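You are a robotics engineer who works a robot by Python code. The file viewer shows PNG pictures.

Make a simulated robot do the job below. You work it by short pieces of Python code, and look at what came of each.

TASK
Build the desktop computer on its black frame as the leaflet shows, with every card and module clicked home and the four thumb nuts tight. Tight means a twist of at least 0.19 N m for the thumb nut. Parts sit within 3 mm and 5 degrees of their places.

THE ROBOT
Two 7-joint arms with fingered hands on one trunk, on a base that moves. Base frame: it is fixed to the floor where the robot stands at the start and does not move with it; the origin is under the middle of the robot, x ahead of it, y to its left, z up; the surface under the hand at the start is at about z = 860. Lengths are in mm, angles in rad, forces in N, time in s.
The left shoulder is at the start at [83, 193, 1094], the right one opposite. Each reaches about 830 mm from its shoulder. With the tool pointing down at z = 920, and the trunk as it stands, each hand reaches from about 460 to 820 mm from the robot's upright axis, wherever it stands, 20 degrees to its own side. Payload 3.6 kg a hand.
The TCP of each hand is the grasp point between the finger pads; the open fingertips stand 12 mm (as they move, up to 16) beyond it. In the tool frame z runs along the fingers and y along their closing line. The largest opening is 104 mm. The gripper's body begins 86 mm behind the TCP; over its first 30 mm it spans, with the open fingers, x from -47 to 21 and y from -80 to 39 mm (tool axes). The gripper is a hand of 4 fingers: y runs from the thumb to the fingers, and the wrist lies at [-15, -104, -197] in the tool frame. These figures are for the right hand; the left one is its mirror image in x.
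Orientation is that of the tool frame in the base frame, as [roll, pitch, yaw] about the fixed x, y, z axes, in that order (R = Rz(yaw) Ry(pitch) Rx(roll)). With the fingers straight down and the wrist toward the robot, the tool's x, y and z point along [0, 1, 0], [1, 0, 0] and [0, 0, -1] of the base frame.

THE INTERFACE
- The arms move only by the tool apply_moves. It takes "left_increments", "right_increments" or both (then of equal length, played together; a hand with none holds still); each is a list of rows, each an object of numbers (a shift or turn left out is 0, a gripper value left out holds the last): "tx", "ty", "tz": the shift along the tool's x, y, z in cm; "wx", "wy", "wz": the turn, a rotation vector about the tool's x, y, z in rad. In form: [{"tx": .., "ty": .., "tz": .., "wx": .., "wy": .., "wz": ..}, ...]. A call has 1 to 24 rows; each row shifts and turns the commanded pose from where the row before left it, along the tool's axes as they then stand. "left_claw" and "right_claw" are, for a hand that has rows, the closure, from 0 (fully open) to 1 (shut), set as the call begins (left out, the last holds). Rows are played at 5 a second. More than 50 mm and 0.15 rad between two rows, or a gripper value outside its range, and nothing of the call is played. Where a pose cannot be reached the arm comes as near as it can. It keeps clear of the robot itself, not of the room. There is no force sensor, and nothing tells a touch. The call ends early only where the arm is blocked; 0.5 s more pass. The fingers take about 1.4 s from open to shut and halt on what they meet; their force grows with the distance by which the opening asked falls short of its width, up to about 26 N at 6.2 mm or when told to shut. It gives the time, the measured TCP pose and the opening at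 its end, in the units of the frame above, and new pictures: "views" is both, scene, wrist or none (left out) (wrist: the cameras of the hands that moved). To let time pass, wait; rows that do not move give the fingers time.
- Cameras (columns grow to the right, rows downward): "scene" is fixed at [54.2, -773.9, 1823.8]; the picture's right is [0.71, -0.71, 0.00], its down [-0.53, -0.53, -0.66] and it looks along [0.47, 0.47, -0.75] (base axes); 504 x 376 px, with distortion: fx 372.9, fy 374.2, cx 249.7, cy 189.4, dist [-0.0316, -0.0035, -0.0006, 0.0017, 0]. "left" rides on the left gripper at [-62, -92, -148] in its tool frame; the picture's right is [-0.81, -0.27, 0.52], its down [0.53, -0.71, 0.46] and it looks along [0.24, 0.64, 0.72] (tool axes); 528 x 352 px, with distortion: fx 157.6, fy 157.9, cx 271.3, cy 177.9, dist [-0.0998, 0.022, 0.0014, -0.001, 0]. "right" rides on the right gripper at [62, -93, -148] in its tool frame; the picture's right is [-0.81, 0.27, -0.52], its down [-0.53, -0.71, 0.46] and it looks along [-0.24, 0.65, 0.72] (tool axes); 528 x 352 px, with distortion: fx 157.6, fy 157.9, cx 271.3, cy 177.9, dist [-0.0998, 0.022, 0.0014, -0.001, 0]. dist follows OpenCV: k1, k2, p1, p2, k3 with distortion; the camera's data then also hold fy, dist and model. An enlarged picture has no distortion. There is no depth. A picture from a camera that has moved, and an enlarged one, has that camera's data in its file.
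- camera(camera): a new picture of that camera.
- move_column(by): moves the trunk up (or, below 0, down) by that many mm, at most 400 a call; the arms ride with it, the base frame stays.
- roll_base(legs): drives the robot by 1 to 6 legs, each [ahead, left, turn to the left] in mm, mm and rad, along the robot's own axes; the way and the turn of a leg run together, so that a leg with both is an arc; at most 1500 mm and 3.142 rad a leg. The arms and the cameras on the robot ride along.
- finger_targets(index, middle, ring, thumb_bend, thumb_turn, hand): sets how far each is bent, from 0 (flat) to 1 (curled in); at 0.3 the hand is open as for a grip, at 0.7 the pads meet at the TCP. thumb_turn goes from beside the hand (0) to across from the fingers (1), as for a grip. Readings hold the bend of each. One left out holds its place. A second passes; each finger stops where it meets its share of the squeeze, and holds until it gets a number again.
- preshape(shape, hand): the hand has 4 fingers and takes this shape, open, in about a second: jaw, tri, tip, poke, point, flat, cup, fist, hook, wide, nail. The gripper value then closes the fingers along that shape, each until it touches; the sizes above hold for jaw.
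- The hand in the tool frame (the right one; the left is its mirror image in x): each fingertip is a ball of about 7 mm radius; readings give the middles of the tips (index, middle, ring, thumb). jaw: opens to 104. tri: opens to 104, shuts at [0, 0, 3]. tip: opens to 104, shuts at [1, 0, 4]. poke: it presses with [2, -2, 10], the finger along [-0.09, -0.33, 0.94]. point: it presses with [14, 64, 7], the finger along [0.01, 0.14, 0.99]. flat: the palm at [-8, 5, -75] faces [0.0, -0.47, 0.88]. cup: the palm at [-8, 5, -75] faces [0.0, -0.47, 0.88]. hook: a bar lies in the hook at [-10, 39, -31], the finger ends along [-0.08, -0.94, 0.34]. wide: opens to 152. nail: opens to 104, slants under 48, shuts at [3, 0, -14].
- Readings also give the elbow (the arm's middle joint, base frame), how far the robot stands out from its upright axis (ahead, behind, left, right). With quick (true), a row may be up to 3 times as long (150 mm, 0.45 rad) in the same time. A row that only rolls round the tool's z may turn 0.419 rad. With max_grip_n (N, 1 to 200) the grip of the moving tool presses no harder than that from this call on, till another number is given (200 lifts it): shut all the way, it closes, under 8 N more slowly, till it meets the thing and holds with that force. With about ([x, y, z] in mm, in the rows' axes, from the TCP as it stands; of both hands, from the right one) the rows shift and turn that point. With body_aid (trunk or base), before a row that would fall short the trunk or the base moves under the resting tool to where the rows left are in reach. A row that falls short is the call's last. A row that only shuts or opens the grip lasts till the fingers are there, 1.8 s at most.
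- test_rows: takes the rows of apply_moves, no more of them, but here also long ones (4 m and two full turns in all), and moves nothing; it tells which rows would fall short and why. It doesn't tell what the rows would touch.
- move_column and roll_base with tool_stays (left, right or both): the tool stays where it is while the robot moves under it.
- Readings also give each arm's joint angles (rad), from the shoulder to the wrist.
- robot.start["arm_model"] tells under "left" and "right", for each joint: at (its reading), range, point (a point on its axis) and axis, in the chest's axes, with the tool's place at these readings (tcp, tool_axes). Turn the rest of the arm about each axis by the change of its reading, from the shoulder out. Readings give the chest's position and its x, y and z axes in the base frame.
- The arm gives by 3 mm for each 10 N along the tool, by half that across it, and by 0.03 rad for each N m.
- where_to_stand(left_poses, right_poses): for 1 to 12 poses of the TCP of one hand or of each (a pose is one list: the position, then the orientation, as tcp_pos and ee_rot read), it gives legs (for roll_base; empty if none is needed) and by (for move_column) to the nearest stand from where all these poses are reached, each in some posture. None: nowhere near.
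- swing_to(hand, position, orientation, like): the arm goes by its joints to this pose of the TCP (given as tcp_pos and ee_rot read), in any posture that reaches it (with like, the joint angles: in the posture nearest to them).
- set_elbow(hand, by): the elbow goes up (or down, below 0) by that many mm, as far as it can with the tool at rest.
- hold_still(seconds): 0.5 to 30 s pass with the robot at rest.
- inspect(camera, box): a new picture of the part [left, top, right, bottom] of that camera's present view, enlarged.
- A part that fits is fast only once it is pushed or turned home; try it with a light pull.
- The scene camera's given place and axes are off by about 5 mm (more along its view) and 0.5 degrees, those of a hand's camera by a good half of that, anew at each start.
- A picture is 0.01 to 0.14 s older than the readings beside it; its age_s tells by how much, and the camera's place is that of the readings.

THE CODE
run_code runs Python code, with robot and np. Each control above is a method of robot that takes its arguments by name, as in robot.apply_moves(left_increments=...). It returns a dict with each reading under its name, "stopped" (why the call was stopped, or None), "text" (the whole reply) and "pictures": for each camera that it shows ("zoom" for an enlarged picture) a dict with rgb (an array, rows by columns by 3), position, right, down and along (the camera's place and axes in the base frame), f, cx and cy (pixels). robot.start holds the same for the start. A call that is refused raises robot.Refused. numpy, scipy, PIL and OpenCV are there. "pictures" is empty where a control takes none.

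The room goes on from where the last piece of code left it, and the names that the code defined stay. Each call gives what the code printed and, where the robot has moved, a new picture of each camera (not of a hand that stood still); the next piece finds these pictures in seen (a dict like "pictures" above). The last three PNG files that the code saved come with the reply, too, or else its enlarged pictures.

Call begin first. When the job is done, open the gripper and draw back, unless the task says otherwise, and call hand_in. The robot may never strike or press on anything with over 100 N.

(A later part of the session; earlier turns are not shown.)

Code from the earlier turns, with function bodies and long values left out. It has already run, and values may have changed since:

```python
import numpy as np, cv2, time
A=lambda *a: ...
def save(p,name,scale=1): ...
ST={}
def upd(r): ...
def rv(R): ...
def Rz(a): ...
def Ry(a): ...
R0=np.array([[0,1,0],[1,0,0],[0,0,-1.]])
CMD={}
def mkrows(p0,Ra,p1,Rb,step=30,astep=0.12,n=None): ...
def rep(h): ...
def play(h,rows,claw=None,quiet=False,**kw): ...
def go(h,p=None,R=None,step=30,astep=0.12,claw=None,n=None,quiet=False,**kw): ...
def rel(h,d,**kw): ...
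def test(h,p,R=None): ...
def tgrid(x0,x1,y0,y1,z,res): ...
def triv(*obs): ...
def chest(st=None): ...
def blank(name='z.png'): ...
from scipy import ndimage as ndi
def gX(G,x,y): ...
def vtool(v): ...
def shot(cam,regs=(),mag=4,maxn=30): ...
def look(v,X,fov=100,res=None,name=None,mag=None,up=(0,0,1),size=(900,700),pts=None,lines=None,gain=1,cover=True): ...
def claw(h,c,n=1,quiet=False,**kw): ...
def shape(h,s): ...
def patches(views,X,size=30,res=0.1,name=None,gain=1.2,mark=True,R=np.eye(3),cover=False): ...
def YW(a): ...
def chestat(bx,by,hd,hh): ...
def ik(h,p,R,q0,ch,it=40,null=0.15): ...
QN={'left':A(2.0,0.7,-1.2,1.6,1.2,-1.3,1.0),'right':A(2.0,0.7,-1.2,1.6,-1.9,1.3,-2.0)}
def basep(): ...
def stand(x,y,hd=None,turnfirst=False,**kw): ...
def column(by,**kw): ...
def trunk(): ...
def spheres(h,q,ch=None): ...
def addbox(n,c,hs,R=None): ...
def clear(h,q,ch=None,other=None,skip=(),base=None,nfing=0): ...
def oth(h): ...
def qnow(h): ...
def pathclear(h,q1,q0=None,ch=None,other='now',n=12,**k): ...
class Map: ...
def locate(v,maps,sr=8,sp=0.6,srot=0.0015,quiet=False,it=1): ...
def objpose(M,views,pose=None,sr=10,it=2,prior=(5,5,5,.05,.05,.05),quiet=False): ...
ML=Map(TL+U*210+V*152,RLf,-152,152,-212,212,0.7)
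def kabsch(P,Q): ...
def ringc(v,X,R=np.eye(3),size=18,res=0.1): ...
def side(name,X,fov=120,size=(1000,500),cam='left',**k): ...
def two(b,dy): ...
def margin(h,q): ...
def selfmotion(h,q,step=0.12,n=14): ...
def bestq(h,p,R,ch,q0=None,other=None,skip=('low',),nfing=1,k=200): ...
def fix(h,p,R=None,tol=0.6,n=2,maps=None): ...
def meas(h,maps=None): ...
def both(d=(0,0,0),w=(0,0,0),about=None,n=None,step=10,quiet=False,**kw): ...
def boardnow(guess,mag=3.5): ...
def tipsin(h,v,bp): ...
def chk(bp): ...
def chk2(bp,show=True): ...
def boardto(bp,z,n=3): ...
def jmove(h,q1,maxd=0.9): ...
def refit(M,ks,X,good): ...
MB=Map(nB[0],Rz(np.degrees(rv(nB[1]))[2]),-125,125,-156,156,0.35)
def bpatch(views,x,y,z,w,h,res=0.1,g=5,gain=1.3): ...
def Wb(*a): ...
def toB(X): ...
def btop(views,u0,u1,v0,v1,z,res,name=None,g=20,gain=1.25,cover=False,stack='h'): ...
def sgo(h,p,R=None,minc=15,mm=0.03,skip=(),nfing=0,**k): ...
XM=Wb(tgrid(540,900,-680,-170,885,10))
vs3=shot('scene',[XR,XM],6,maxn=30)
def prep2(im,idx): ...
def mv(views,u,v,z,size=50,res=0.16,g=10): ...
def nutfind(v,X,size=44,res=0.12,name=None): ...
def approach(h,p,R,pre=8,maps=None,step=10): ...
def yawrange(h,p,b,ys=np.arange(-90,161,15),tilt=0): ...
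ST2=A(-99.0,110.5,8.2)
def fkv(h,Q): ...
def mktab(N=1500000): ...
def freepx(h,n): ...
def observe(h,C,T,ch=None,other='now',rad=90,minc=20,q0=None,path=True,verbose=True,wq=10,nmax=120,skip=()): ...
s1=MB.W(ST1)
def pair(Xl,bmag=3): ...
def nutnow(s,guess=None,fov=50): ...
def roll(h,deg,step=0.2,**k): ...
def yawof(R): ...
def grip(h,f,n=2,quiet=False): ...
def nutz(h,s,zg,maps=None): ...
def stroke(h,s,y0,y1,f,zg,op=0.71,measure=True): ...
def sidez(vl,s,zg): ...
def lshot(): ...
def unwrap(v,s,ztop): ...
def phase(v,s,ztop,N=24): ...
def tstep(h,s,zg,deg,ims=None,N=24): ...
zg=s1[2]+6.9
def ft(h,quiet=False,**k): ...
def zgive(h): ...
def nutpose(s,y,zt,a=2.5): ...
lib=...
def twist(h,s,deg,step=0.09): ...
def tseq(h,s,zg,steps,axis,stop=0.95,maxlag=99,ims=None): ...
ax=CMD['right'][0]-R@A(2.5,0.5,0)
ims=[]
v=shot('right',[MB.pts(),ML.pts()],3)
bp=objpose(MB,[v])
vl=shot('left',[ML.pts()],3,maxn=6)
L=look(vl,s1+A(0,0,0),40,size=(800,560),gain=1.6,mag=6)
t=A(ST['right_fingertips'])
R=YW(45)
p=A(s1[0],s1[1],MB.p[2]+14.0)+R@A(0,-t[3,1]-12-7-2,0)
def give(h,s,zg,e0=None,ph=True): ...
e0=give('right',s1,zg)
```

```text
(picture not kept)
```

```python
go('right',CMD['right'][0]+R@A(0,1.0,0),quiet=True); e=give('right',s1,zg,e0)
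for i in range(8):
    go('right',CMD['right'][0]+R@A(1.3,0,0),quiet=True); e=give('right',s1,zg,e0)
    t=A(ST['right_fingertips'])
    if t[3,2]<0.5 or -(e-e0)[0]/.15>36: break
blank()
```

```text
F tool [ 6. 28.  1.] thumb [  0.3 -33.2   2.7] nut in tool [  0.  -15.5  -0.6] phase 0.3 yawerr 0.18
F tool [10. 32. -1.] thumb [ -0.4 -31.8   3. ] nut in tool [ -0.6 -14.9  -1. ] phase 0.1 yawerr 0.16
F tool [11. 37. -3.] thumb [ -1.1 -30.6   3.8] nut in tool [ -1.9 -14.2  -1.6] phase -0.6 yawerr 0.16
F tool [14. 41. -3.] thumb [ -0.8 -29.7   3.4] nut in tool [ -2.7 -13.5  -1.7] phase 0.5 yawerr 0.13
F tool [16. 41. -4.] thumb [ -0.8 -29.7   3.4] nut in tool [ -3.7 -13.5  -1.8] phase 0.5 yawerr 0.10
F tool [11. 38. -5.] thumb [  0.4 -30.2   2.3] nut in tool [ -5.7 -13.9  -2.2] phase 0.7 yawerr 0.12
F tool [10. 40. -3.] thumb [ -1.1 -29.4   2.7] nut in tool [ -7.1 -13.6  -1.6] phase 0.2 yawerr 0.19
F tool [17. 39. -4.] thumb [ -1.1 -29.4   2.7] nut in tool [ -7.4 -13.8  -1.8] phase -0.7 yawerr 0.18
F tool [-17. -22.   8.] thumb [ 3.6 -5.7 -2.3] nut in tool [-13.8 -23.    1.3] phase -2.2 yawerr 0.41
at 413 s; pictures: scene, right, z.png
```

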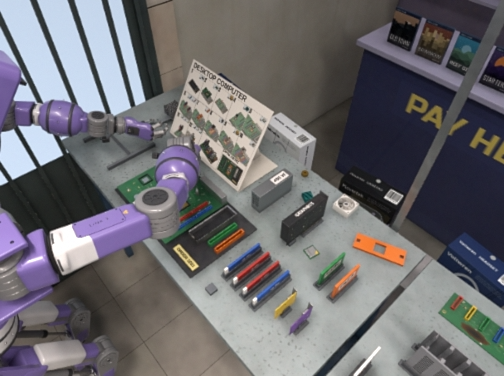

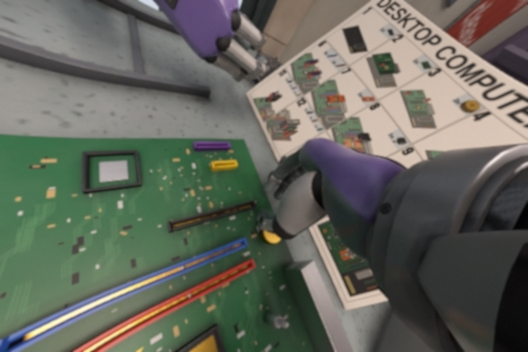

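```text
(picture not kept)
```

```python
rel('right',(0,0,40),step=10); shape('right','tri'); claw('right',0.66)
sgo('right',(500,-150,1060),YW(20))
q1,m,_=ik('left',(450,180,1080),Rz(0)@Ry(-10)@R0,A(2.0,0.8,-1.45,2.0,1.0,-1.4,1.1),chest()); print(q1,m,pathclear('left',q1),qnow('left'))
sgo('left',CMD['left'][0]+A(-30,0,70))
print(pathclear('left',q1)); jmove('left',q1,0.7)
# stands for nut B
addbox('psu',Wb(697,-215,897),(75,20,37))
NB=Wb(860.9,-215.2,874.5)
for yaw in (0,30,60,90):
    res=[]
    for bx in (0,50,100):
        for by in (-250,-150,-50):
            for hd in (-15,0,15):
                for hh in (0,60):
                    s=bestq('right',NB,YW(yaw),chestat(bx,by,hd,hh),skip=('low','table'))
                    res.append((round(s[0]),(bx,by,hd,hh),round(s[2],2),s[3]))
    res.sort(key=lambda t:-t[0]); print(yaw,res[:3])
```

```text
r t415 p [551.4   7.4 934.3] err [ 1.9 -1.4  0.8] [-0.   0.1  0.3] w 43.3 q [ 1.99  0.34 -1.69  1.2   1.46 -0.79  0.2 ] 
right tri w 101.8 [[8.6, 58.0, 3.1], [-7.5, 59.1, 3.4], [-25.3, -7.2, -54.8], [0.0, -58.7, 1.7]] 
right claw 0.66 w 36.1 [[9.0, 24.5, 3.9], [-9.2, 23.7, 4.0], [-25.3, -7.2, -54.8], [-0.6, -25.1, 2.8]] [0.57, 0.57, 0.95, 0.55, 1.0] 
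r t419 p [ 500.9 -148.  1061. ] err [0.9 2.  1. ] [-0.3 -0.  -0. ] w 34.4 q [ 2.26  0.81 -1.69  1.7   1.34 -1.08  0.7 ] 
[ 2.062  0.992 -1.391  2.101  0.96  -1.37   1.129] 0.41219498715425296 (np.float64(44.640378613564835), 'low') [ 1.707  0.956 -1.618  1.606 -0.122 -0.204 -0.012]
l t420 p [ 561.5  221.7 1025.2] err [-0.2  1.  -0.9] [ 0.2 -0.1  0. ] w 28.1 q [ 2.02  1.07 -1.84  1.83  0.12 -0.29 -0.11] 
(np.float64(54.18816271934452), 'wall')
l t422 p [ 533.3  211.4 1060.1] err [-1.3  1.  -0.6] [-0.1 -0.   0.2] w 28.1 q [ 1.98  1.03 -1.55  1.97  0.54 -0.85  0.49] 
l t423 p [ 449.5  180.9 1080.8] err [-0.5  0.9  0.8] [-0.1 -0.1 -0.2] w 28.1 q [ 2.01  0.98 -1.33  2.1   0.94 -1.39  1.12] 
0 [(27, (50, -250, 15, 0), np.float64(0.35), (np.float64(26.676680851116117), 'leaflet')), (27, (50, -250, 15, 60), np.float64(0.17), (np.float64(26.677019699084944), 'leaflet')), (27, (50, -150, 15, 0), np.float64(0.51), (np.float64(26.677019699699855), 'leaflet'))]
30 [(39, (50, -250, 15, 0), np.float64(0.26), (np.float64(39.459190368292596), 'psu')), (39, (50, -150, 15, 0), np.float64(0.21), (np.float64(39.4591149619675), 'psu')), (39, (100, -250, 0, 0), np.float64(0.23), (np.float64(39.459310519479416), 'psu'))]
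60 [(49, (100, -250, 15, 0), np.float64(0.25), (np.float64(49.497612541918656), 'gpu')), (49, (100, -150, 15, 0), np.float64(0.29), (np.float64(49.49262692502427), 'gpu')), (48, (100, -150, 15, 60), np.float64(0.24), (np.float64(49.49763928587207), 'gpu'))]
90 [(-153, (100, -250, 15, 0), np.float64(-0.26), (0, '')), (-156, (100, -150, 15, 0), np.float64(-0.28), (0, '')), (-183, (100, -250, 15, 60), np.float64(-0.42), (0, ''))]
at 423 s; pictures: scene, right, left
```

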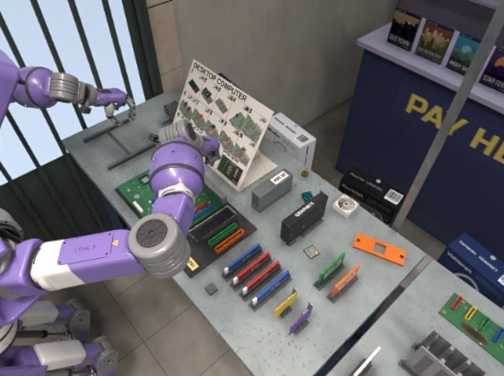

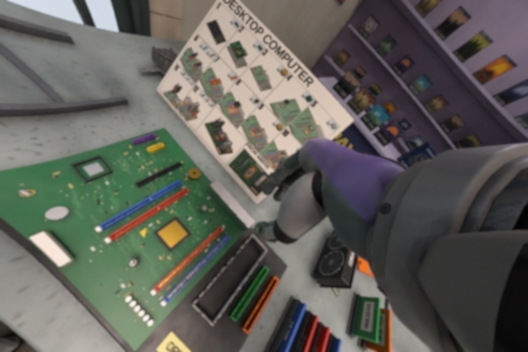

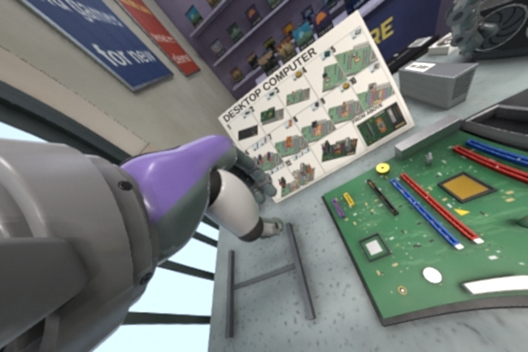

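```python
sgo('right',(480,-200,1120),YW(30))
stand(-30,-200,12)
column(-50)
vsx=shot('scene'); look(vsx,(100,-200,850),700,name='a.png',size=(1000,700),mag=2.5)
for b in [(30,-200,15,20),(50,-200,15,40),(60,-200,15,47),(30,-150,15,0),(40,-180,22,30)]:
    s=bestq('right',NB,YW(25),chestat(*b),skip=('low','table')); print(b,s)
```

```text
r t424 p [ 480.  -200.6 1120.3] err [ 0.  -0.6  0.3] [ 0.  -0.1  0.3] w 34.4 q [ 2.33  0.95 -1.6   1.67  1.59 -1.15  0.3 ] 
base [ -32.5   -203.4     11.631] t 427.4 out [638.0, 260.0, 504.0, 496.0] 
trunk 49.0 
(30, -200, 15, 20) (np.float64(1.8760773350070314), array([ 2.215,  0.345, -2.369,  0.459,  2.429, -0.699, -0.188]), np.float64(0.009380386675035157), (np.float64(37.6207449843438), 'psu'))
(50, -200, 15, 40) (np.float64(37.62068064576715), array([ 2.237,  0.443, -2.332,  0.718,  2.208, -0.586,  0.004]), np.float64(0.23376069138082256), (np.float64(37.62068064576715), 'psu'))
(60, -200, 15, 47) (np.float64(37.62068828592896), array([ 2.252,  0.473, -2.35 ,  0.813,  2.14 , -0.544,  0.085]), np.float64(0.21602879729565894), (np.float64(37.62068828592896), 'psu'))
(30, -150, 15, 0) (np.float64(24.824121432511348), array([ 2.31 ,  0.476, -2.356,  0.574,  2.406, -0.705, -0.236]), np.float64(0.12412060716255674), (np.float64(37.620668165542995), 'psu'))
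(40, -180, 22, 30) (np.float64(37.62045525474791), array([ 2.324,  0.692, -2.34 ,  0.867,  2.112, -0.576,  0.033]), np.float64(0.22564755960723026), (np.float64(37.62045525474791), 'psu'))
at 429 s; pictures: scene, right, left, a.png
```

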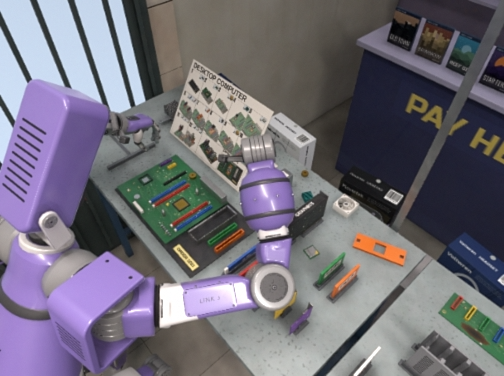

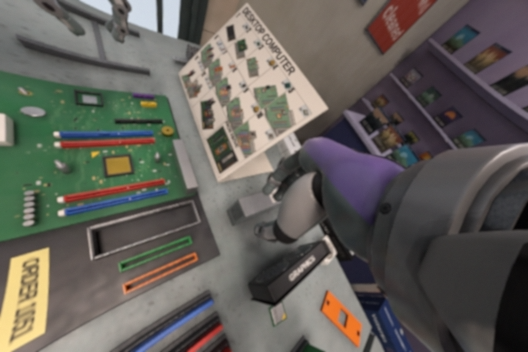

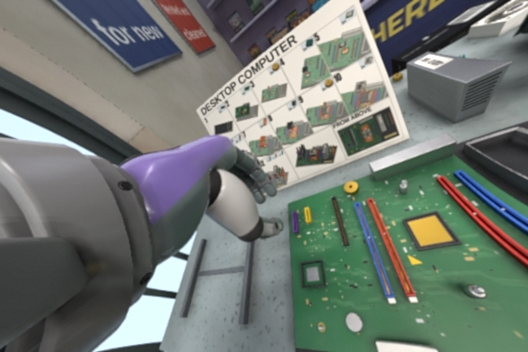

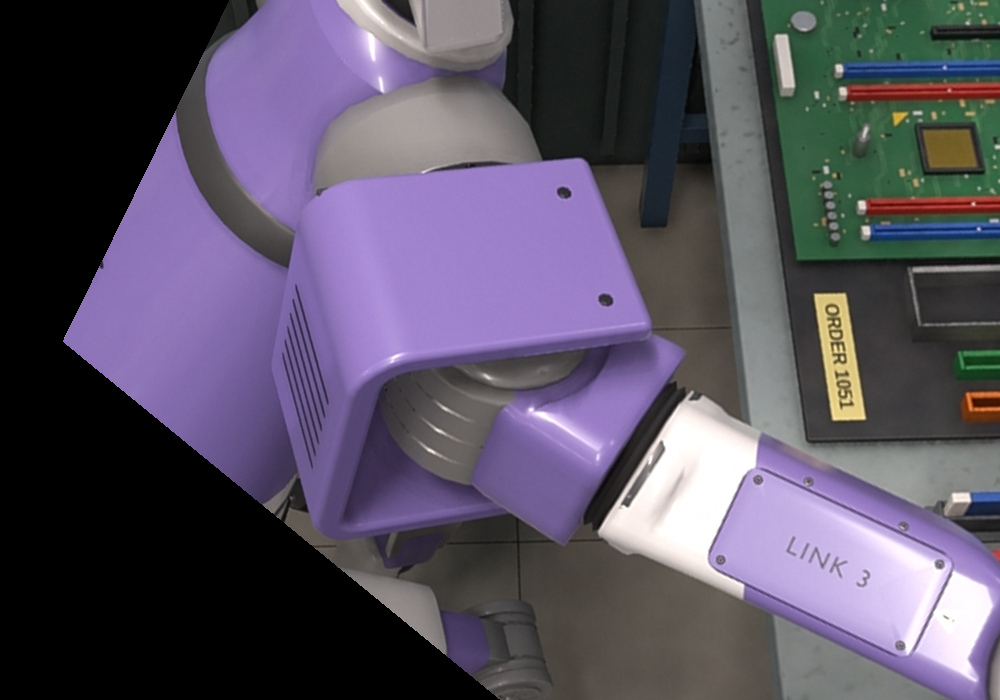

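```python
sgo('left',(400,60,1080),Rz(10)@Ry(-10)@R0)
stand(65,-200,15)
print([clear(h,qnow(h)) for h in ('left','right')])
test('right',NB+A(0,-20,130),YW(25))
sgo('right',NB+A(-30,-20,140),YW(25))
test('right',NB,YW(25))
v=shot('right'); c,im=nutfind(v,NB,name='a.png'); print(c-NB)
```

```text
l t430 p [ 400.    59.8 1078.4] err [-0.  -0.2 -1.6] [ 0.1 -0.1  0.4] w 28.1 q [ 1.81  0.91 -0.77  2.34  1.02 -1.82  1.08] 
base [  66.3  -199.     14.61] t 431.6 out [637.0, 266.0, 501.0, 490.0] 
[(np.float64(91.83481271556718), 'body'), (np.float64(30.5738945127003), 'leaflet')]
every row is in reach
right fingertips at the last pose, as now bent (base frame): [[866.0, -271.0, 1001.0], [873.0, -287.0, 1001.0], [849.0, -314.0, 1060.0], [823.0, -297.0, 1002.0]]
r t433 p [ 819.1 -288.6 1014.9] err [ 3.3 -0.1  0.4] [-0.1 -0.   0.3] w 34.4 q [ 1.92  0.63 -0.9   1.06  1.03 -1.34  0.16] 
every row is in reach
right fingertips at the last pose, as now bent (base frame): [[866.0, -252.0, 871.0], [873.0, -268.0, 871.0], [849.0, -295.0, 930.0], [824.0, -278.0, 872.0]]
[-0.329 -0.834  0.   ]
at 433 s; pictures: scene, right, left, a.png
```

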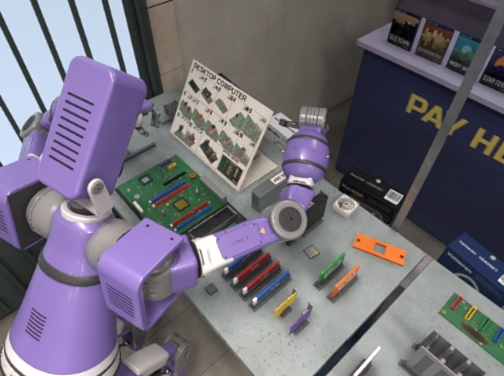

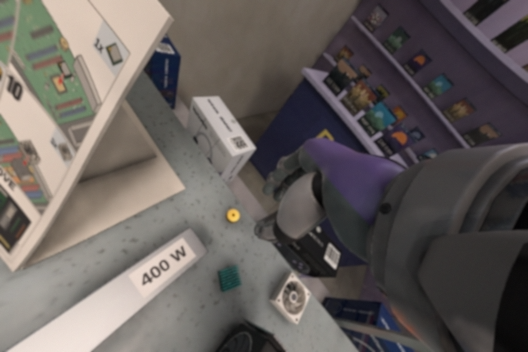

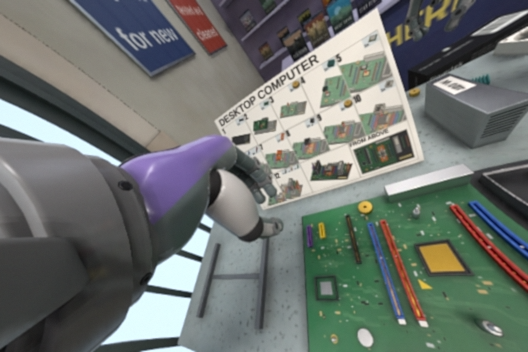

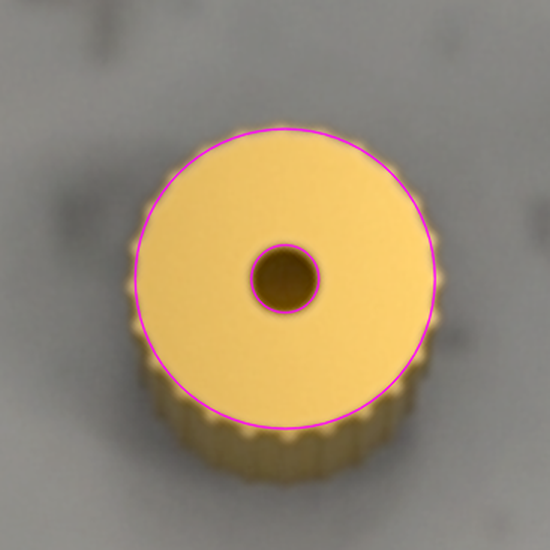

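```python
v.cover(Wb(tgrid(750,890,-440,-190,878,10)),6); vFar=v
R=YW(25); pg=A(c[0],c[1],874.3)+R@A(0,0.8,0)
sgo('right',pg+A(0,0,60),R,nfing=1,step=20); approach('right',pg,R,pre=16)
grip('right',10); rel('right',(0,0,30),step=8)
v=shot('right'); p,Rr=vtool(v); c2,im2=nutfind(v,p+Rr@A(0,0,0),name='a.png'); print('nut top in tool',Rr.T@(c2-p),ST['right_width'])
```

```text
r t435 p [ 845.1 -267.4  935.7] err [-1.1  1.7  1.4] [-0.1 -0.7  0.5] w 32.6 q [ 1.82  0.52 -0.9   0.86  0.98 -1.14  0.09] 
fix right [-1.73  3.28  1.46] [ 0.33 -0.84  0.51] q [ 1.76  0.51 -0.95  0.83  1.   -1.03  0.08]
r t438 p [ 843.7 -266.6  874.7] err [-4.5  4.7  4.4] [ 0.2 -2.5  1.3] w 34.0 q [ 1.74  0.5  -0.95  0.81  0.98 -1.    0.09] 
right claw 1.0 w 15.3 [[9.1, 14.2, 3.6], [-9.3, 12.0, 3.7], [-24.7, -5.6, -61.3], [1.2, -18.5, 2.7]] [0.65, 0.67, 1.0, 0.62, 1.0] 
r t441 p [ 849.4 -271.   902.6] err [1.2 0.3 2.3] [ 0.1 -0.1 -0. ] w 15.1 q [ 1.81  0.48 -0.93  0.76  1.   -1.09  0.07] 
nut top in tool [-4.03  13.151 -0.346] 15.1
at 441 s; pictures: scene, right, a.png
```

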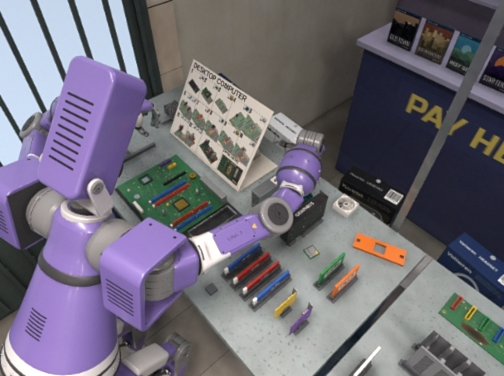

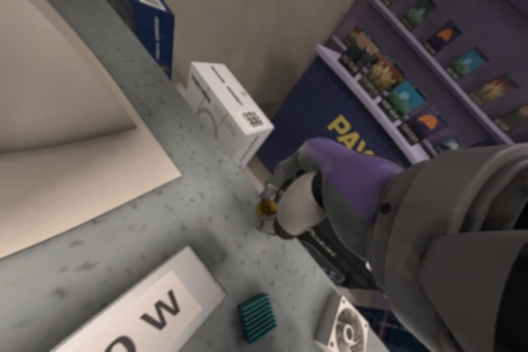

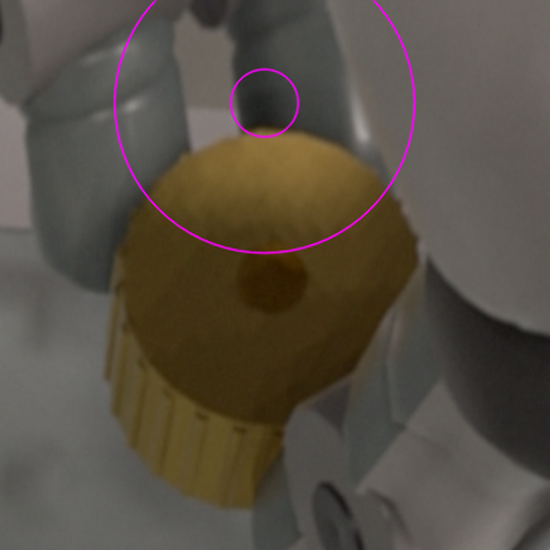

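```python
print(ST['right_elbow'],spheres('right',A(1.74,0.5,-0.95,0.81,0.98,-1.,0.09)).round()[:8],clear('right',A(1.74,0.5,-0.95,0.81,0.98,-1.,0.09),skip=('low','table'),nfing=1))
go('right',CMD['right'][0]+A(-20,-20,130),step=20)
go('right',(620,-330,1130),YW(25))
vs4=shot('scene',[XM],6,maxn=12)
a=look(vs3,(680,-400,900),330,size=(800,600),cover=False).im; b=look(vs4,(680,-400,900),330,size=(800,600),cover=False).im
save(np.hstack([a,b]),'a.png')
```

```text
[490.3, -413.2, 1076.9] [[ 320. -392. 1105.   62.]
 [ 400. -406. 1082.   62.]
 [ 483. -422. 1059.   76.]
 [ 565. -391. 1062.   65.]
 [ 632. -366. 1064.   84.]
 [ 700. -340. 1067.   65.]
 [ 754. -320. 1069.   62.]
 [ 787. -307. 1022.   45.]] (np.float64(17.0487837758144), 'gpu')
r t443 p [ 828.8 -292.  1030.6] err [ 0.6 -0.7  0.3] [ 0.1 -0.1 -0. ] w 16.5 q [ 1.99  0.58 -0.92  0.92  1.05 -1.36  0.12] 
r t445 p [ 621.5 -331.4 1131.5] err [ 1.5 -1.4  1.5] [ 0.  -0.3  0.2] w 16.5 q [ 1.94  1.04 -0.72  1.93  1.32 -1.76  0.6 ]
at 445 s; pictures: scene, right, a.png
```

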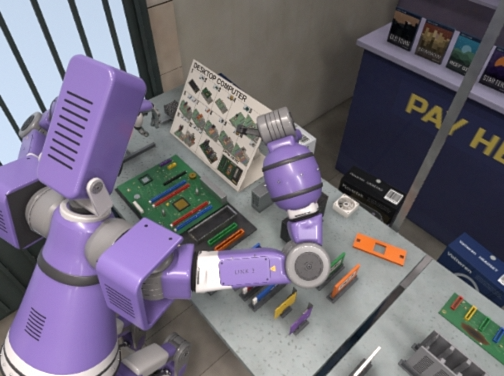

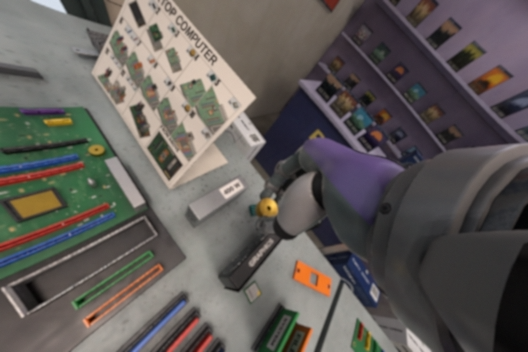

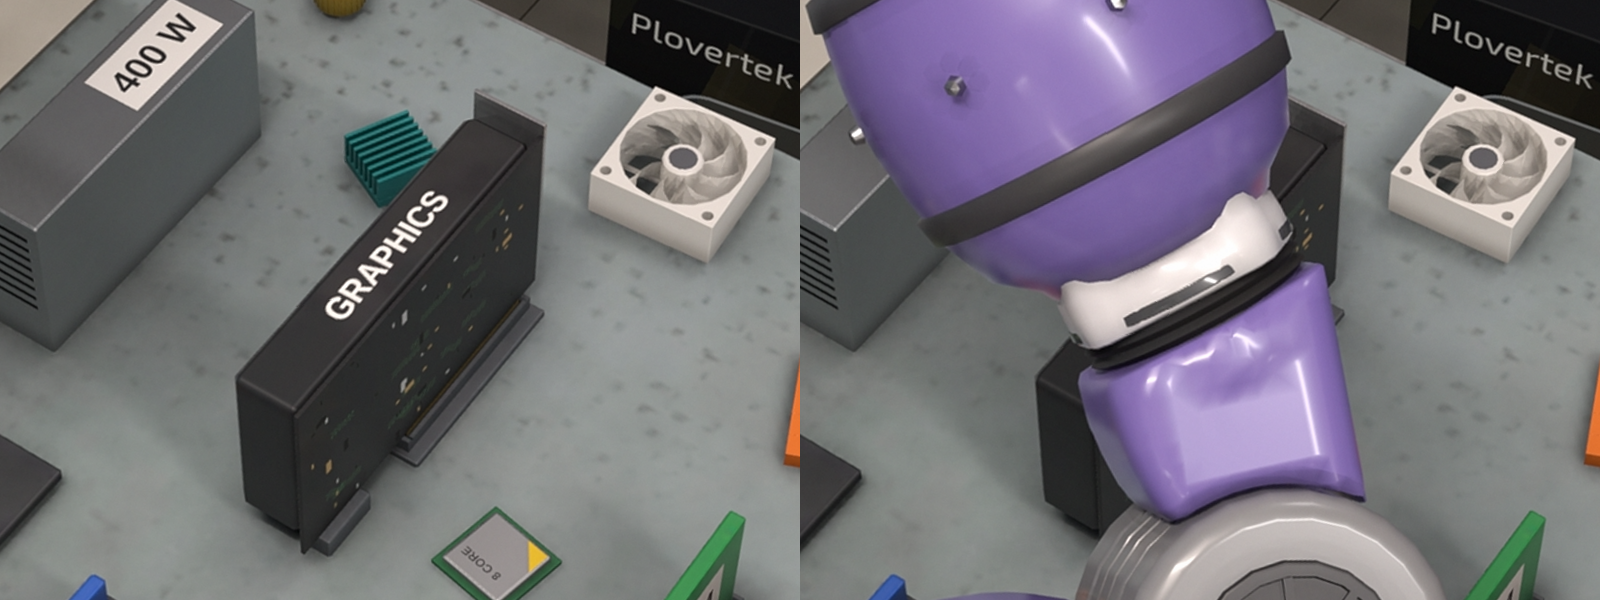

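```python
go('right',(540,-300,1100),YW(30))
stand(-150,-100,5); 
print([clear(h,qnow(h),chestat(-150,60,5,49)) for h in ('left','right')])
stand(-150,60,5)
s2=MB.W(ST2); ch=chest()
print(yawrange('right',s2+A(0,0,7),(*basep(),trunk())).round(1))
oS=[spheres('right',ik('right',s2+A(0,0,z),YW(y),QN['right'],ch)[0],ch) for y in (-30,0,40,80,120) for z in (5,50)]
cands=[]
for C in [(330,380,950),(400,360,960),(250,380,950)]:
    print(C); cands.append(observe('left',C,s2,other=oS,minc=22))
```

```text
r t447 p [ 540.6 -299.6 1101. ] err [0.6 0.4 1. ] [-0.2 -0.4 -0.2] w 15.9 q [ 1.86  1.11 -0.67  2.27  1.41 -1.75  0.81] 
base [-152.8   -103.       5.787] t 449.5 out [530.0, 265.0, 502.0, 540.0] 
[(np.float64(-2.556704598629267), 'wall'), (np.float64(117.63887510526871), 'body')]
base [-150.3    52.7     4.87] t 451.7 out [530.0, 265.0, 501.0, 540.0] 
[0.1 0.2 0.3 0.3 0.4 0.5 0.5 0.5 0.5 0.5 0.6 0.7 0.8 0.9 0.7 0.6 0.4]
(330, 380, 950)
621 cands
sc1044 q [ 0.75  0.86 -0.35  1.71  1.92 -1.54  1.26] tcp [209. 231. 861.] z [-0.41 -0.91  0.08] cam [297. 362. 958.] clr 24 table path -7 table m0.46
sc1106 q [ 1.25  0.79 -0.73  1.61  2.08 -1.78  2.22] tcp [243. 187. 923.] z [-0.26 -0.97  0.04] cam [377. 306. 970.] clr 31 table path -1 other m0.23
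(400, 360, 960)
250 cands
sc1069 q [ 1.25  0.79 -0.73  1.61  2.08 -1.78  2.22] tcp [243. 187. 923.] z [-0.26 -0.97  0.04] cam [377. 306. 970.] clr 31 table path -1 other m0.23
(250, 380, 950)
1815 cands
sc996 q [ 0.42  0.43  0.22  2.02  1.74 -1.68  1.94] tcp [205. 205. 909.] z [ 0.09 -0.94  0.32] cam [250. 380. 950.] clr 74 table path -5 other m0.33
sc999 q [ 0.49  0.6   0.04  1.78  1.88 -1.67  1.13] tcp [182. 224. 877.] z [-0.38 -0.89  0.24] cam [250. 380. 950.] clr 49 table path 1 other m0.34
sc1002 q [ 0.41  0.79  0.    1.97  1.62 -1.49  1.59] tcp [194. 246. 834.] z [-0.11 -0.99 -0.09] cam [250. 380. 950.] clr 48 wall path -6 table m0.51
at 452 s; pictures: scene, right, left
```

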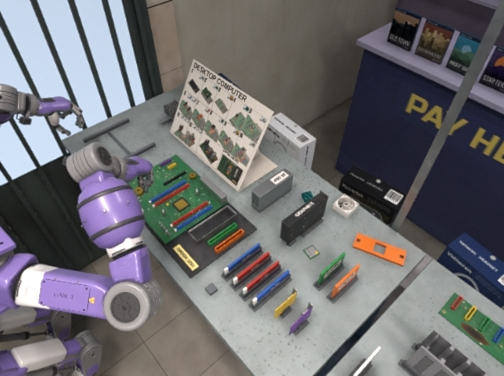

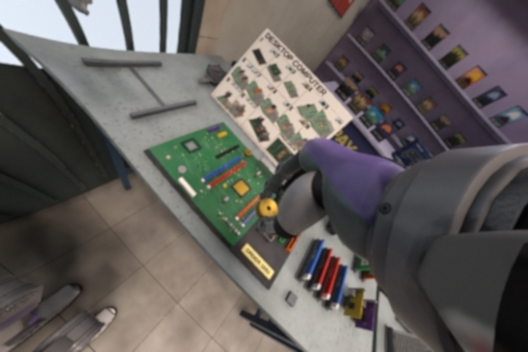

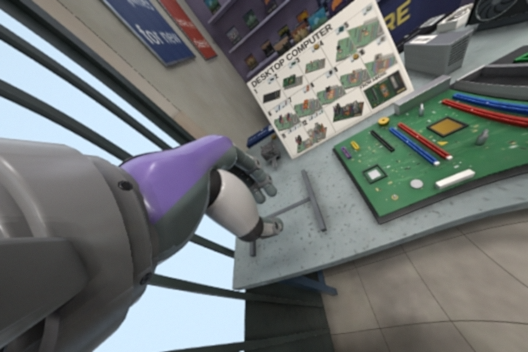

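```python
r=upd(robot.set_elbow(hand='left',by=-90)); print(ST['left_elbow'],clear('left',qnow('left')),qnow('left'))
lib=r'''
_stand=stand
def stand(x,y,hd=None,turnfirst=False,minc=12,**kw):
    b=basep(); hd2=b[2] if hd is None else hd; c,C=chest(); worst=(1e9,'')
    P=[(b[0]+(x-b[0])*s,b[1]+(y-b[1])*s,hd2 if turnfirst else b[2]) for s in np.linspace(0,1,9)]+[((b[0],b[1]) if turnfirst else (x,y))+(b[2]+(hd2-b[2])*s,) for s in (0.33,0.66,1)]
    for px,py,ph in P:
        Q=Rz(ph-b[2]); ch=(A(px,py,0)+Q@(c-A(b[0],b[1],0)),Q@C)
        for h in ('left','right'):
            if kw.get('tool_stays') not in (h,'both'): worst=min(worst,clear(h,qnow(h),ch)+(h,))
    if worst[0]<minc: raise RuntimeError('stand: clearance %.0f %s %s'%worst)
    return _stand(x,y,hd,turnfirst,**kw)
def watch(h,C,T,other,minc=22,**k):
    o=observe(h,C,T,other=other,minc=minc,path=False,verbose=False,**k); oS=spheres(oth(h),qnow(oth(h)))
    for c in o:
        pc=pathclear(h,c[1],other=oS); now=clear(h,qnow(h),other=oS)[0]
        if pc[0]>min(12,now-2):
            print('watch q',c[1].round(2),'cam',c[4].round(),'clr',c[5],pc); return jmove(h,c[1],0.7)
    print('watch: none of',len(o),[ (c[1].round(1),pathclear(h,c[1],other=oS)) for c in o[:3]]); return False
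'''
open('lib20.py','w').write(lib); exec(lib)
watch('left',(170,330,960),s2,oS,minc=35)
```

```text
[111.4, 473.9, 1052.6] (np.float64(36.39186140116897), 'wall') [ 1.599  0.744 -0.515  2.349  0.885 -1.995  0.935]
watch q [ 0.29  0.29  0.11  2.    1.98 -1.53  0.74] cam [170. 330. 960.] clr (np.float64(71.09564149653842), 'other') (np.float64(35.14512590227959), 'low')
l t454 p [211.2 149.2 947.6] err [0.8 0.7 0.6] [-0.1 -0.1 -0. ] w 28.1 q [ 1.1   0.83 -0.5   2.17  1.6  -1.4   0.86] 
refused at leg 2 of 2 it found no way there; nothing moved
at 454 s; pictures: scene, left
```

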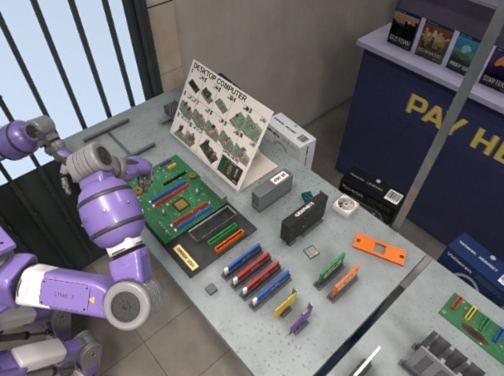

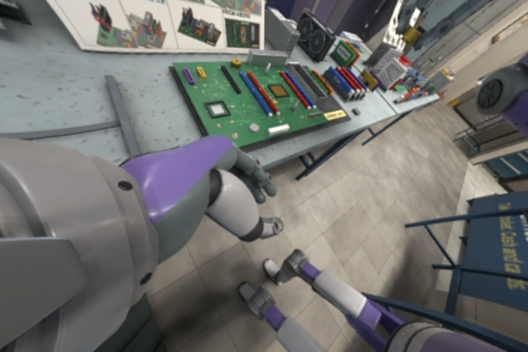

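```python
def watch(h,C,T,other,minc=22,**k):
    o=observe(h,C,T,other=other,minc=minc,path=False,verbose=False,**k); oS=spheres(oth(h),qnow(oth(h)))
    for c in o:
        pc=pathclear(h,c[1],other=oS); now=clear(h,qnow(h),other=oS)[0]
        if pc[0]<min(12,now-2) or np.hypot(*(c[2][:2]-basep()[:2]))<380: continue
        print('watch q',c[1].round(2),'cam',c[4].round(),'tcp',c[2].round(),'clr',c[5],pc)
        if jmove(h,c[1],0.7): return True
    print('watch: none of',len(o),[ (c[1].round(1),c[2].round(),pathclear(h,c[1],other=oS)) for c in o[:4]]); return False
go('left',(250,260,1020),step=25)
watch('left',(130,340,960),s2,oS,minc=30,q0=A(0.5,0.8,-0.3,2.2,0,-0.3,0.5))
print(clear('left',qnow('left'),other=oS))
```

```text
l t457 p [ 250.2  261.2 1020.5] err [0.2 1.2 0.5] [ 0.1 -0.2 -0.1] w 28.1 q [ 1.27  0.95 -0.35  1.88  1.87 -1.63  0.65] 
watch q [ 0.14  0.82  0.16  2.16 -0.09  0.27  1.07] cam [130. 340. 960.] tcp [311. 317. 991.] clr (np.float64(45.3671545124747), 'low') (np.float64(2.414360513455165), 'wall')
l t458 p [380.1 299.2 960.3] err [0.3 0.1 0. ] [-0.2  0.  -0.1] w 28.1 q [ 0.9   0.94 -0.22  1.96  1.24 -0.96  0.79] 
l t460 p [398.8 355.1 978.5] err [-0.6 -1.4 -0.5] [-0.1 -0.2  0. ] w 28.1 q [ 0.53  0.99 -0.12  2.06  0.23 -0.3   1.35] 
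l t461 p [313.3 318.4 992.4] err [1.7 0.5 0.8] [ 0.3 -0.   0.4] w 28.1 q [ 0.14  0.82  0.16  2.16 -0.07  0.27  1.04] 
(np.float64(44.13338091574138), 'low')
at 461 s; pictures: scene, left
```

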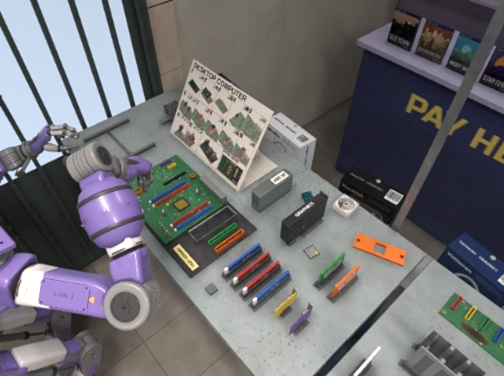

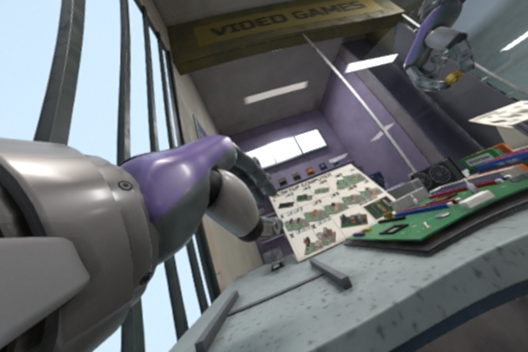

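```python
sgo('right',s2+A(0,0,110),YW(45)); sgo('right',s2+A(0,0,28),YW(45),nfing=1,step=15)
vl,vr=pair(s2); p,Rr=vtool(vr); print('tool-s2',p-s2)
c,im=nutfind(vr,p+Rr@A(0,0,0)); L=look(vl,c+A(0,0,-12),60,size=(734,734),gain=1.3,mag=6)
save(np.hstack([cv2.resize(im,(734,734)),L.draw([c,s2])]),'a.png')
```

```text
r t464 p [354.9  97.5 999.2] err [ 2.1 -0.9  1.2] [-0.2 -0.1  0.1] w 15.3 q [ 1.79  0.51 -1.03  1.97  1.05 -1.52  0.64] 
r t466 p [354.3  98.1 916.6] err [ 1.5 -0.3  0.6] [-0.2 -0.2  0.1] w 15.3 q [ 1.62  0.54 -1.1   1.98  0.88 -1.39  0.62] 
tool-s2 [ 1.807  0.129 28.952]
at 466 s; pictures: scene, right, a.png
```

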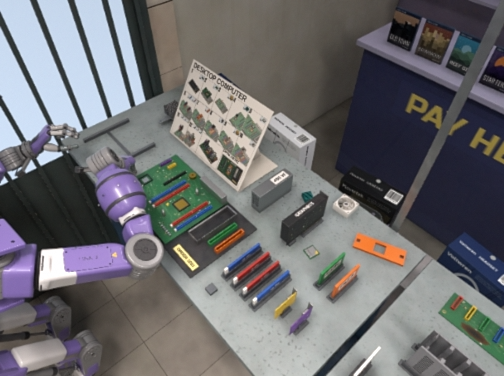

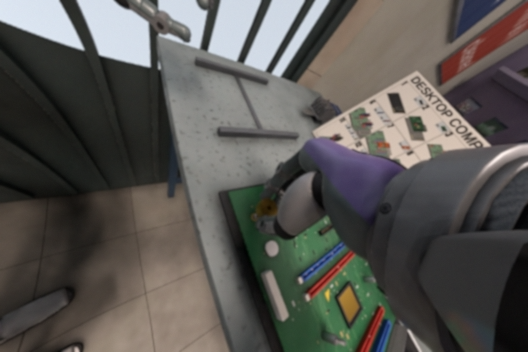

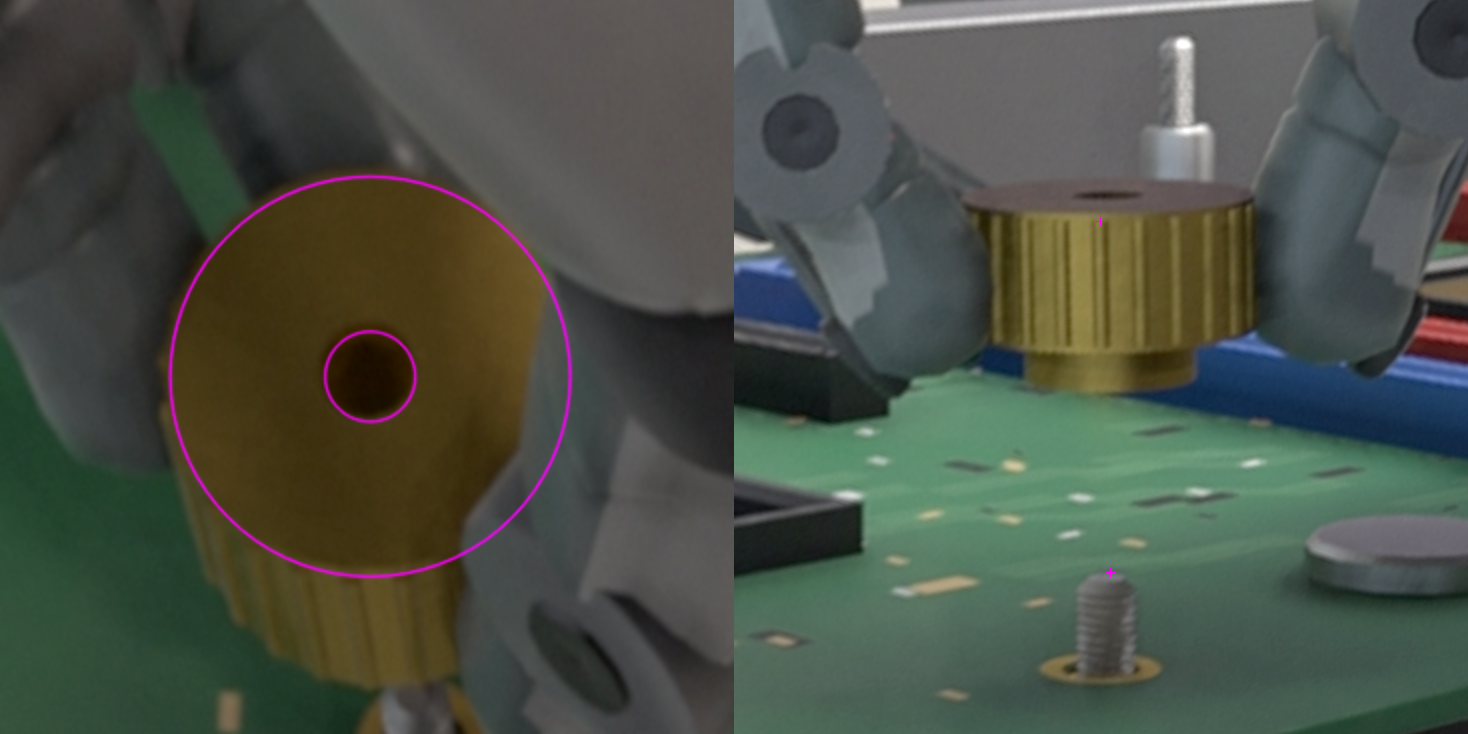

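```python
top_,e=triv((vr,vr.nrm(c)),L.o(1108+5-734,195-3)); print(top_-s2,e,'in tool',Rr.T@(top_-p))
NT=Rr.T@(top_-p)
rel('right',s2+A(0,0,17)-top_,step=6)
c,im1,L,vr=nutnow(s2)
d=s2-c; d[2]=0
if np.linalg.norm(d)>0.5:
    rel('right',d); c,im1,L,vr=nutnow(s2)
save(im1,'a.png')
```

```text
[-0.302 -0.205 31.296] [0.22 0.22] in tool [ 1.147 -1.793 -2.349]
r t467 p [354.5  98.3 901.6] err [ 1.4 -0.3 -0.1] [-0.2 -0.2  0.1] w 15.3 q [ 1.59  0.54 -1.12  1.98  0.85 -1.36  0.62] 
tool-s [ 1.97 -0.07 13.3 ] nut top-s [12.46  6.95 15.65] w 15.3
r t467 p [340.9  92.2 901.2] err [ 0.2  0.6 -0.5] [-0.2 -0.3  0.1] w 15.3 q [ 1.59  0.58 -1.13  2.04  0.85 -1.36  0.65] 
tool-s [-11.09  -6.54  13.88] nut top-s [-13.18  -6.98  16.22] w 15.3
at 467 s; pictures: scene, right, a.png
```

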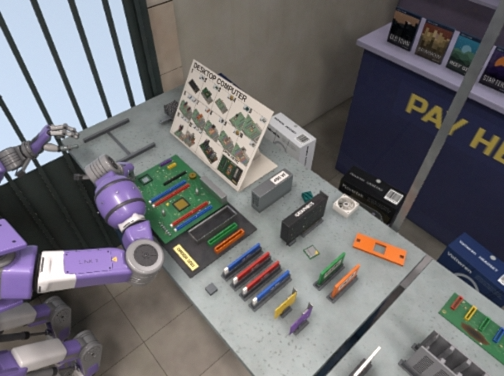

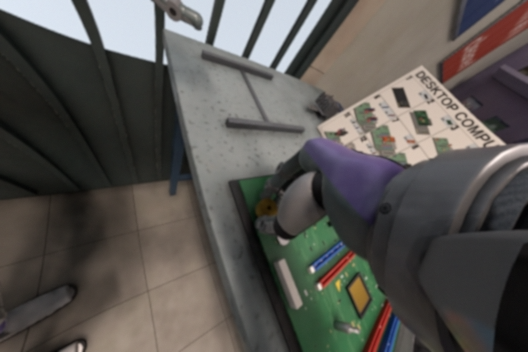

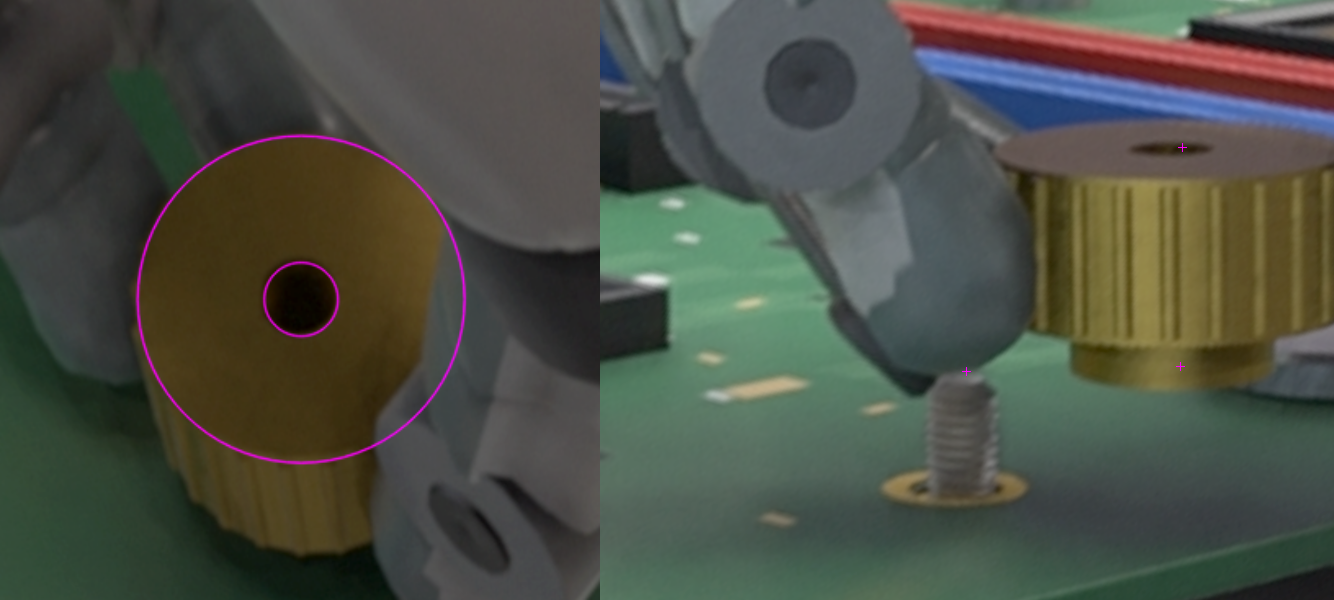

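```python
src=open('lib21.py','w'); lib=r'''
def nutfind(v,X,size=44,res=0.12,name=None,rad=4):
    v.cover(tgrid(X[0]-size/2,X[0]+size/2,X[1]-size/2,X[1]+size/2,X[2],4),6)
    o,Gs=patches([v],X,size,res,mark=False,gain=1); o=o.astype(float); g=cv2.GaussianBlur(np.log(o[...,0]+8),(0,0),1.5)
    yy,xx=np.mgrid[-40:41,-40:41]; rr=np.hypot(xx,yy)*res; k=((rr>2.8)&(rr<3.6))/((rr>2.8)&(rr<3.6)).sum()-((rr>1.4)&(rr<2.3))/((rr>1.4)&(rr<2.3)).sum()
    sc=cv2.filter2D(g,-1,k); n=sc.shape[0]; y2,x2=np.mgrid[:n,:n]; s2_=np.where(np.hypot(y2-n/2,x2-n/2)*res<rad,sc,-9); r,c=np.unravel_index(np.argmax(s2_),sc.shape)
    w=sc[r-4:r+5,c-4:c+5]-sc[r-4:r+5,c-4:c+5].min(); dr,dc=ndi.center_of_mass(w**3); r,c=r+dr-4,c+dc-4
    im=np.ascontiguousarray((255*(o/255)**0.75).astype(np.uint8)); cv2.circle(im,(int(c*16),int(r*16)),int(12/res*16),(255,0,255),1,cv2.LINE_AA,4); cv2.circle(im,(int(c*16),int(r*16)),int(2.7/res*16),(255,0,255),1,cv2.LINE_AA,4)
    if name: save(im,name,1.5)
    return gX(Gs,c,r),im
'''
src.write(lib); src.close(); exec(lib)
rel('right',(0,0,4),quiet=True); rel('right',(13.1,7.0,0),step=7,quiet=True); rel('right',(0,0,-3),quiet=True)
c,im1,L,vr=nutnow(s2)
d=s2-c; d[2]=0
if 0.5<np.linalg.norm(d)<3:
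    rel('right',d); c,im1,L,vr=nutnow(s2)
save(im1,'a.png')
```

```text
tool-s [ 2.5   0.91 14.94] nut top-s [ 0.26  0.17 17.28] w 15.3
at 469 s; pictures: scene, right, a.png
```

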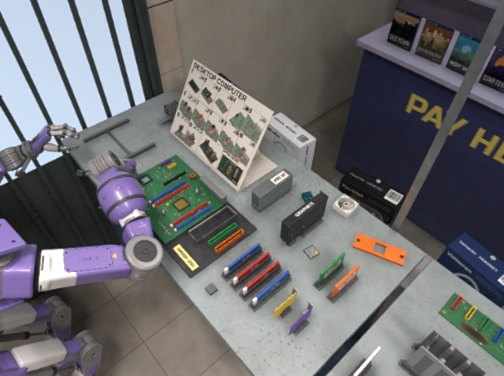

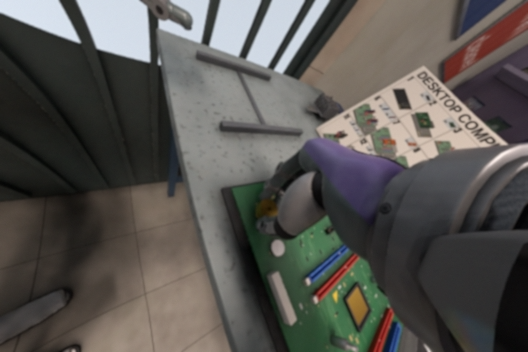

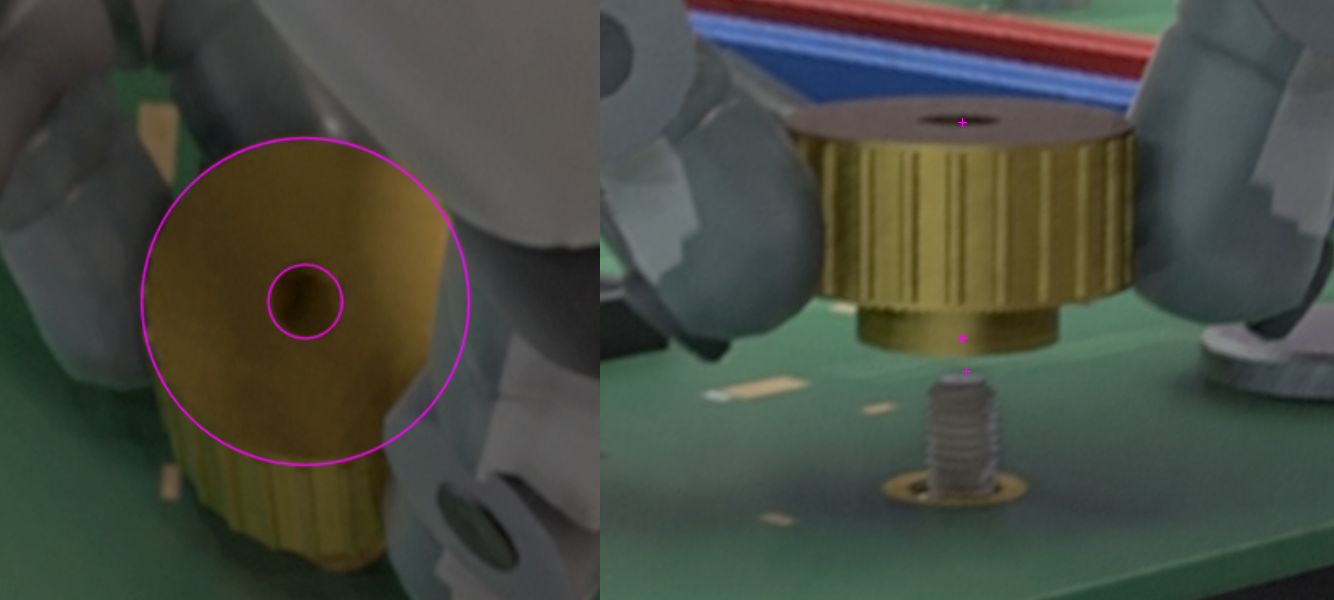

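```python
rel('right',(0,0,-8.7),step=1.7)
ax=CMD['right'][0]+CMD['right'][1]@NT
c,im1,L,vr=nutnow(s2)
twist('right',ax,-70,0.12); rep('right')
z,e,v,_=nutz('right',s2,s2[2]+9.5); print(z-s2[2],e)
claw('right',0.70)
go('right',A(s2[0],s2[1],MB.p[2]+14.8),quiet=True); roll('right',70,0.3); fix('right',A(s2[0],s2[1],MB.p[2]+14.8),YW(45),maps=[MB])
c,im2,L,vr=nutnow(s2,A(s2[0],s2[1],z)); VLfix=L.v.P
save(np.vstack([im1,im2]),'a.png',0.75)
```

```text
r t471 p [355.5  98.4 894.9] err [ 1.7 -0.2  0.9] [-0.1 -0.2  0.2] w 15.4 q [ 1.59  0.55 -1.14  1.97  0.84 -1.34  0.62] 
tool-s [2.58 0.41 6.94] nut top-s [-0.28 -0.1   9.28] w 15.4
r t473 p [353.3  95.6 893.5] err [ 0.6 -0.8 -0.5] [ 0.  -0.1 -0.1] w 15.7 q [ 1.79  0.24 -1.4   1.82  0.7  -2.02  1.93] 
8.97640873121361 0.5876736238056579
right claw 0.7 w 30.5 [[9.4, 22.4, 3.8], [-8.2, 22.9, 4.2], [-25.5, -7.5, -57.1], [0.9, -23.5, 3.3]] [0.59, 0.58, 0.96, 0.59, 1.0] 
fix right [ 0.41  0.15 -0.77] [-0.1  -0.03 -0.26] q [ 1.9   0.61 -1.52  1.98  0.94 -1.11  0.84]
tool-s [0.41 0.14 5.84] nut top-s [-0.08  0.18  8.98] w 30.5
at 478 s; pictures: scene, right, a.png
```

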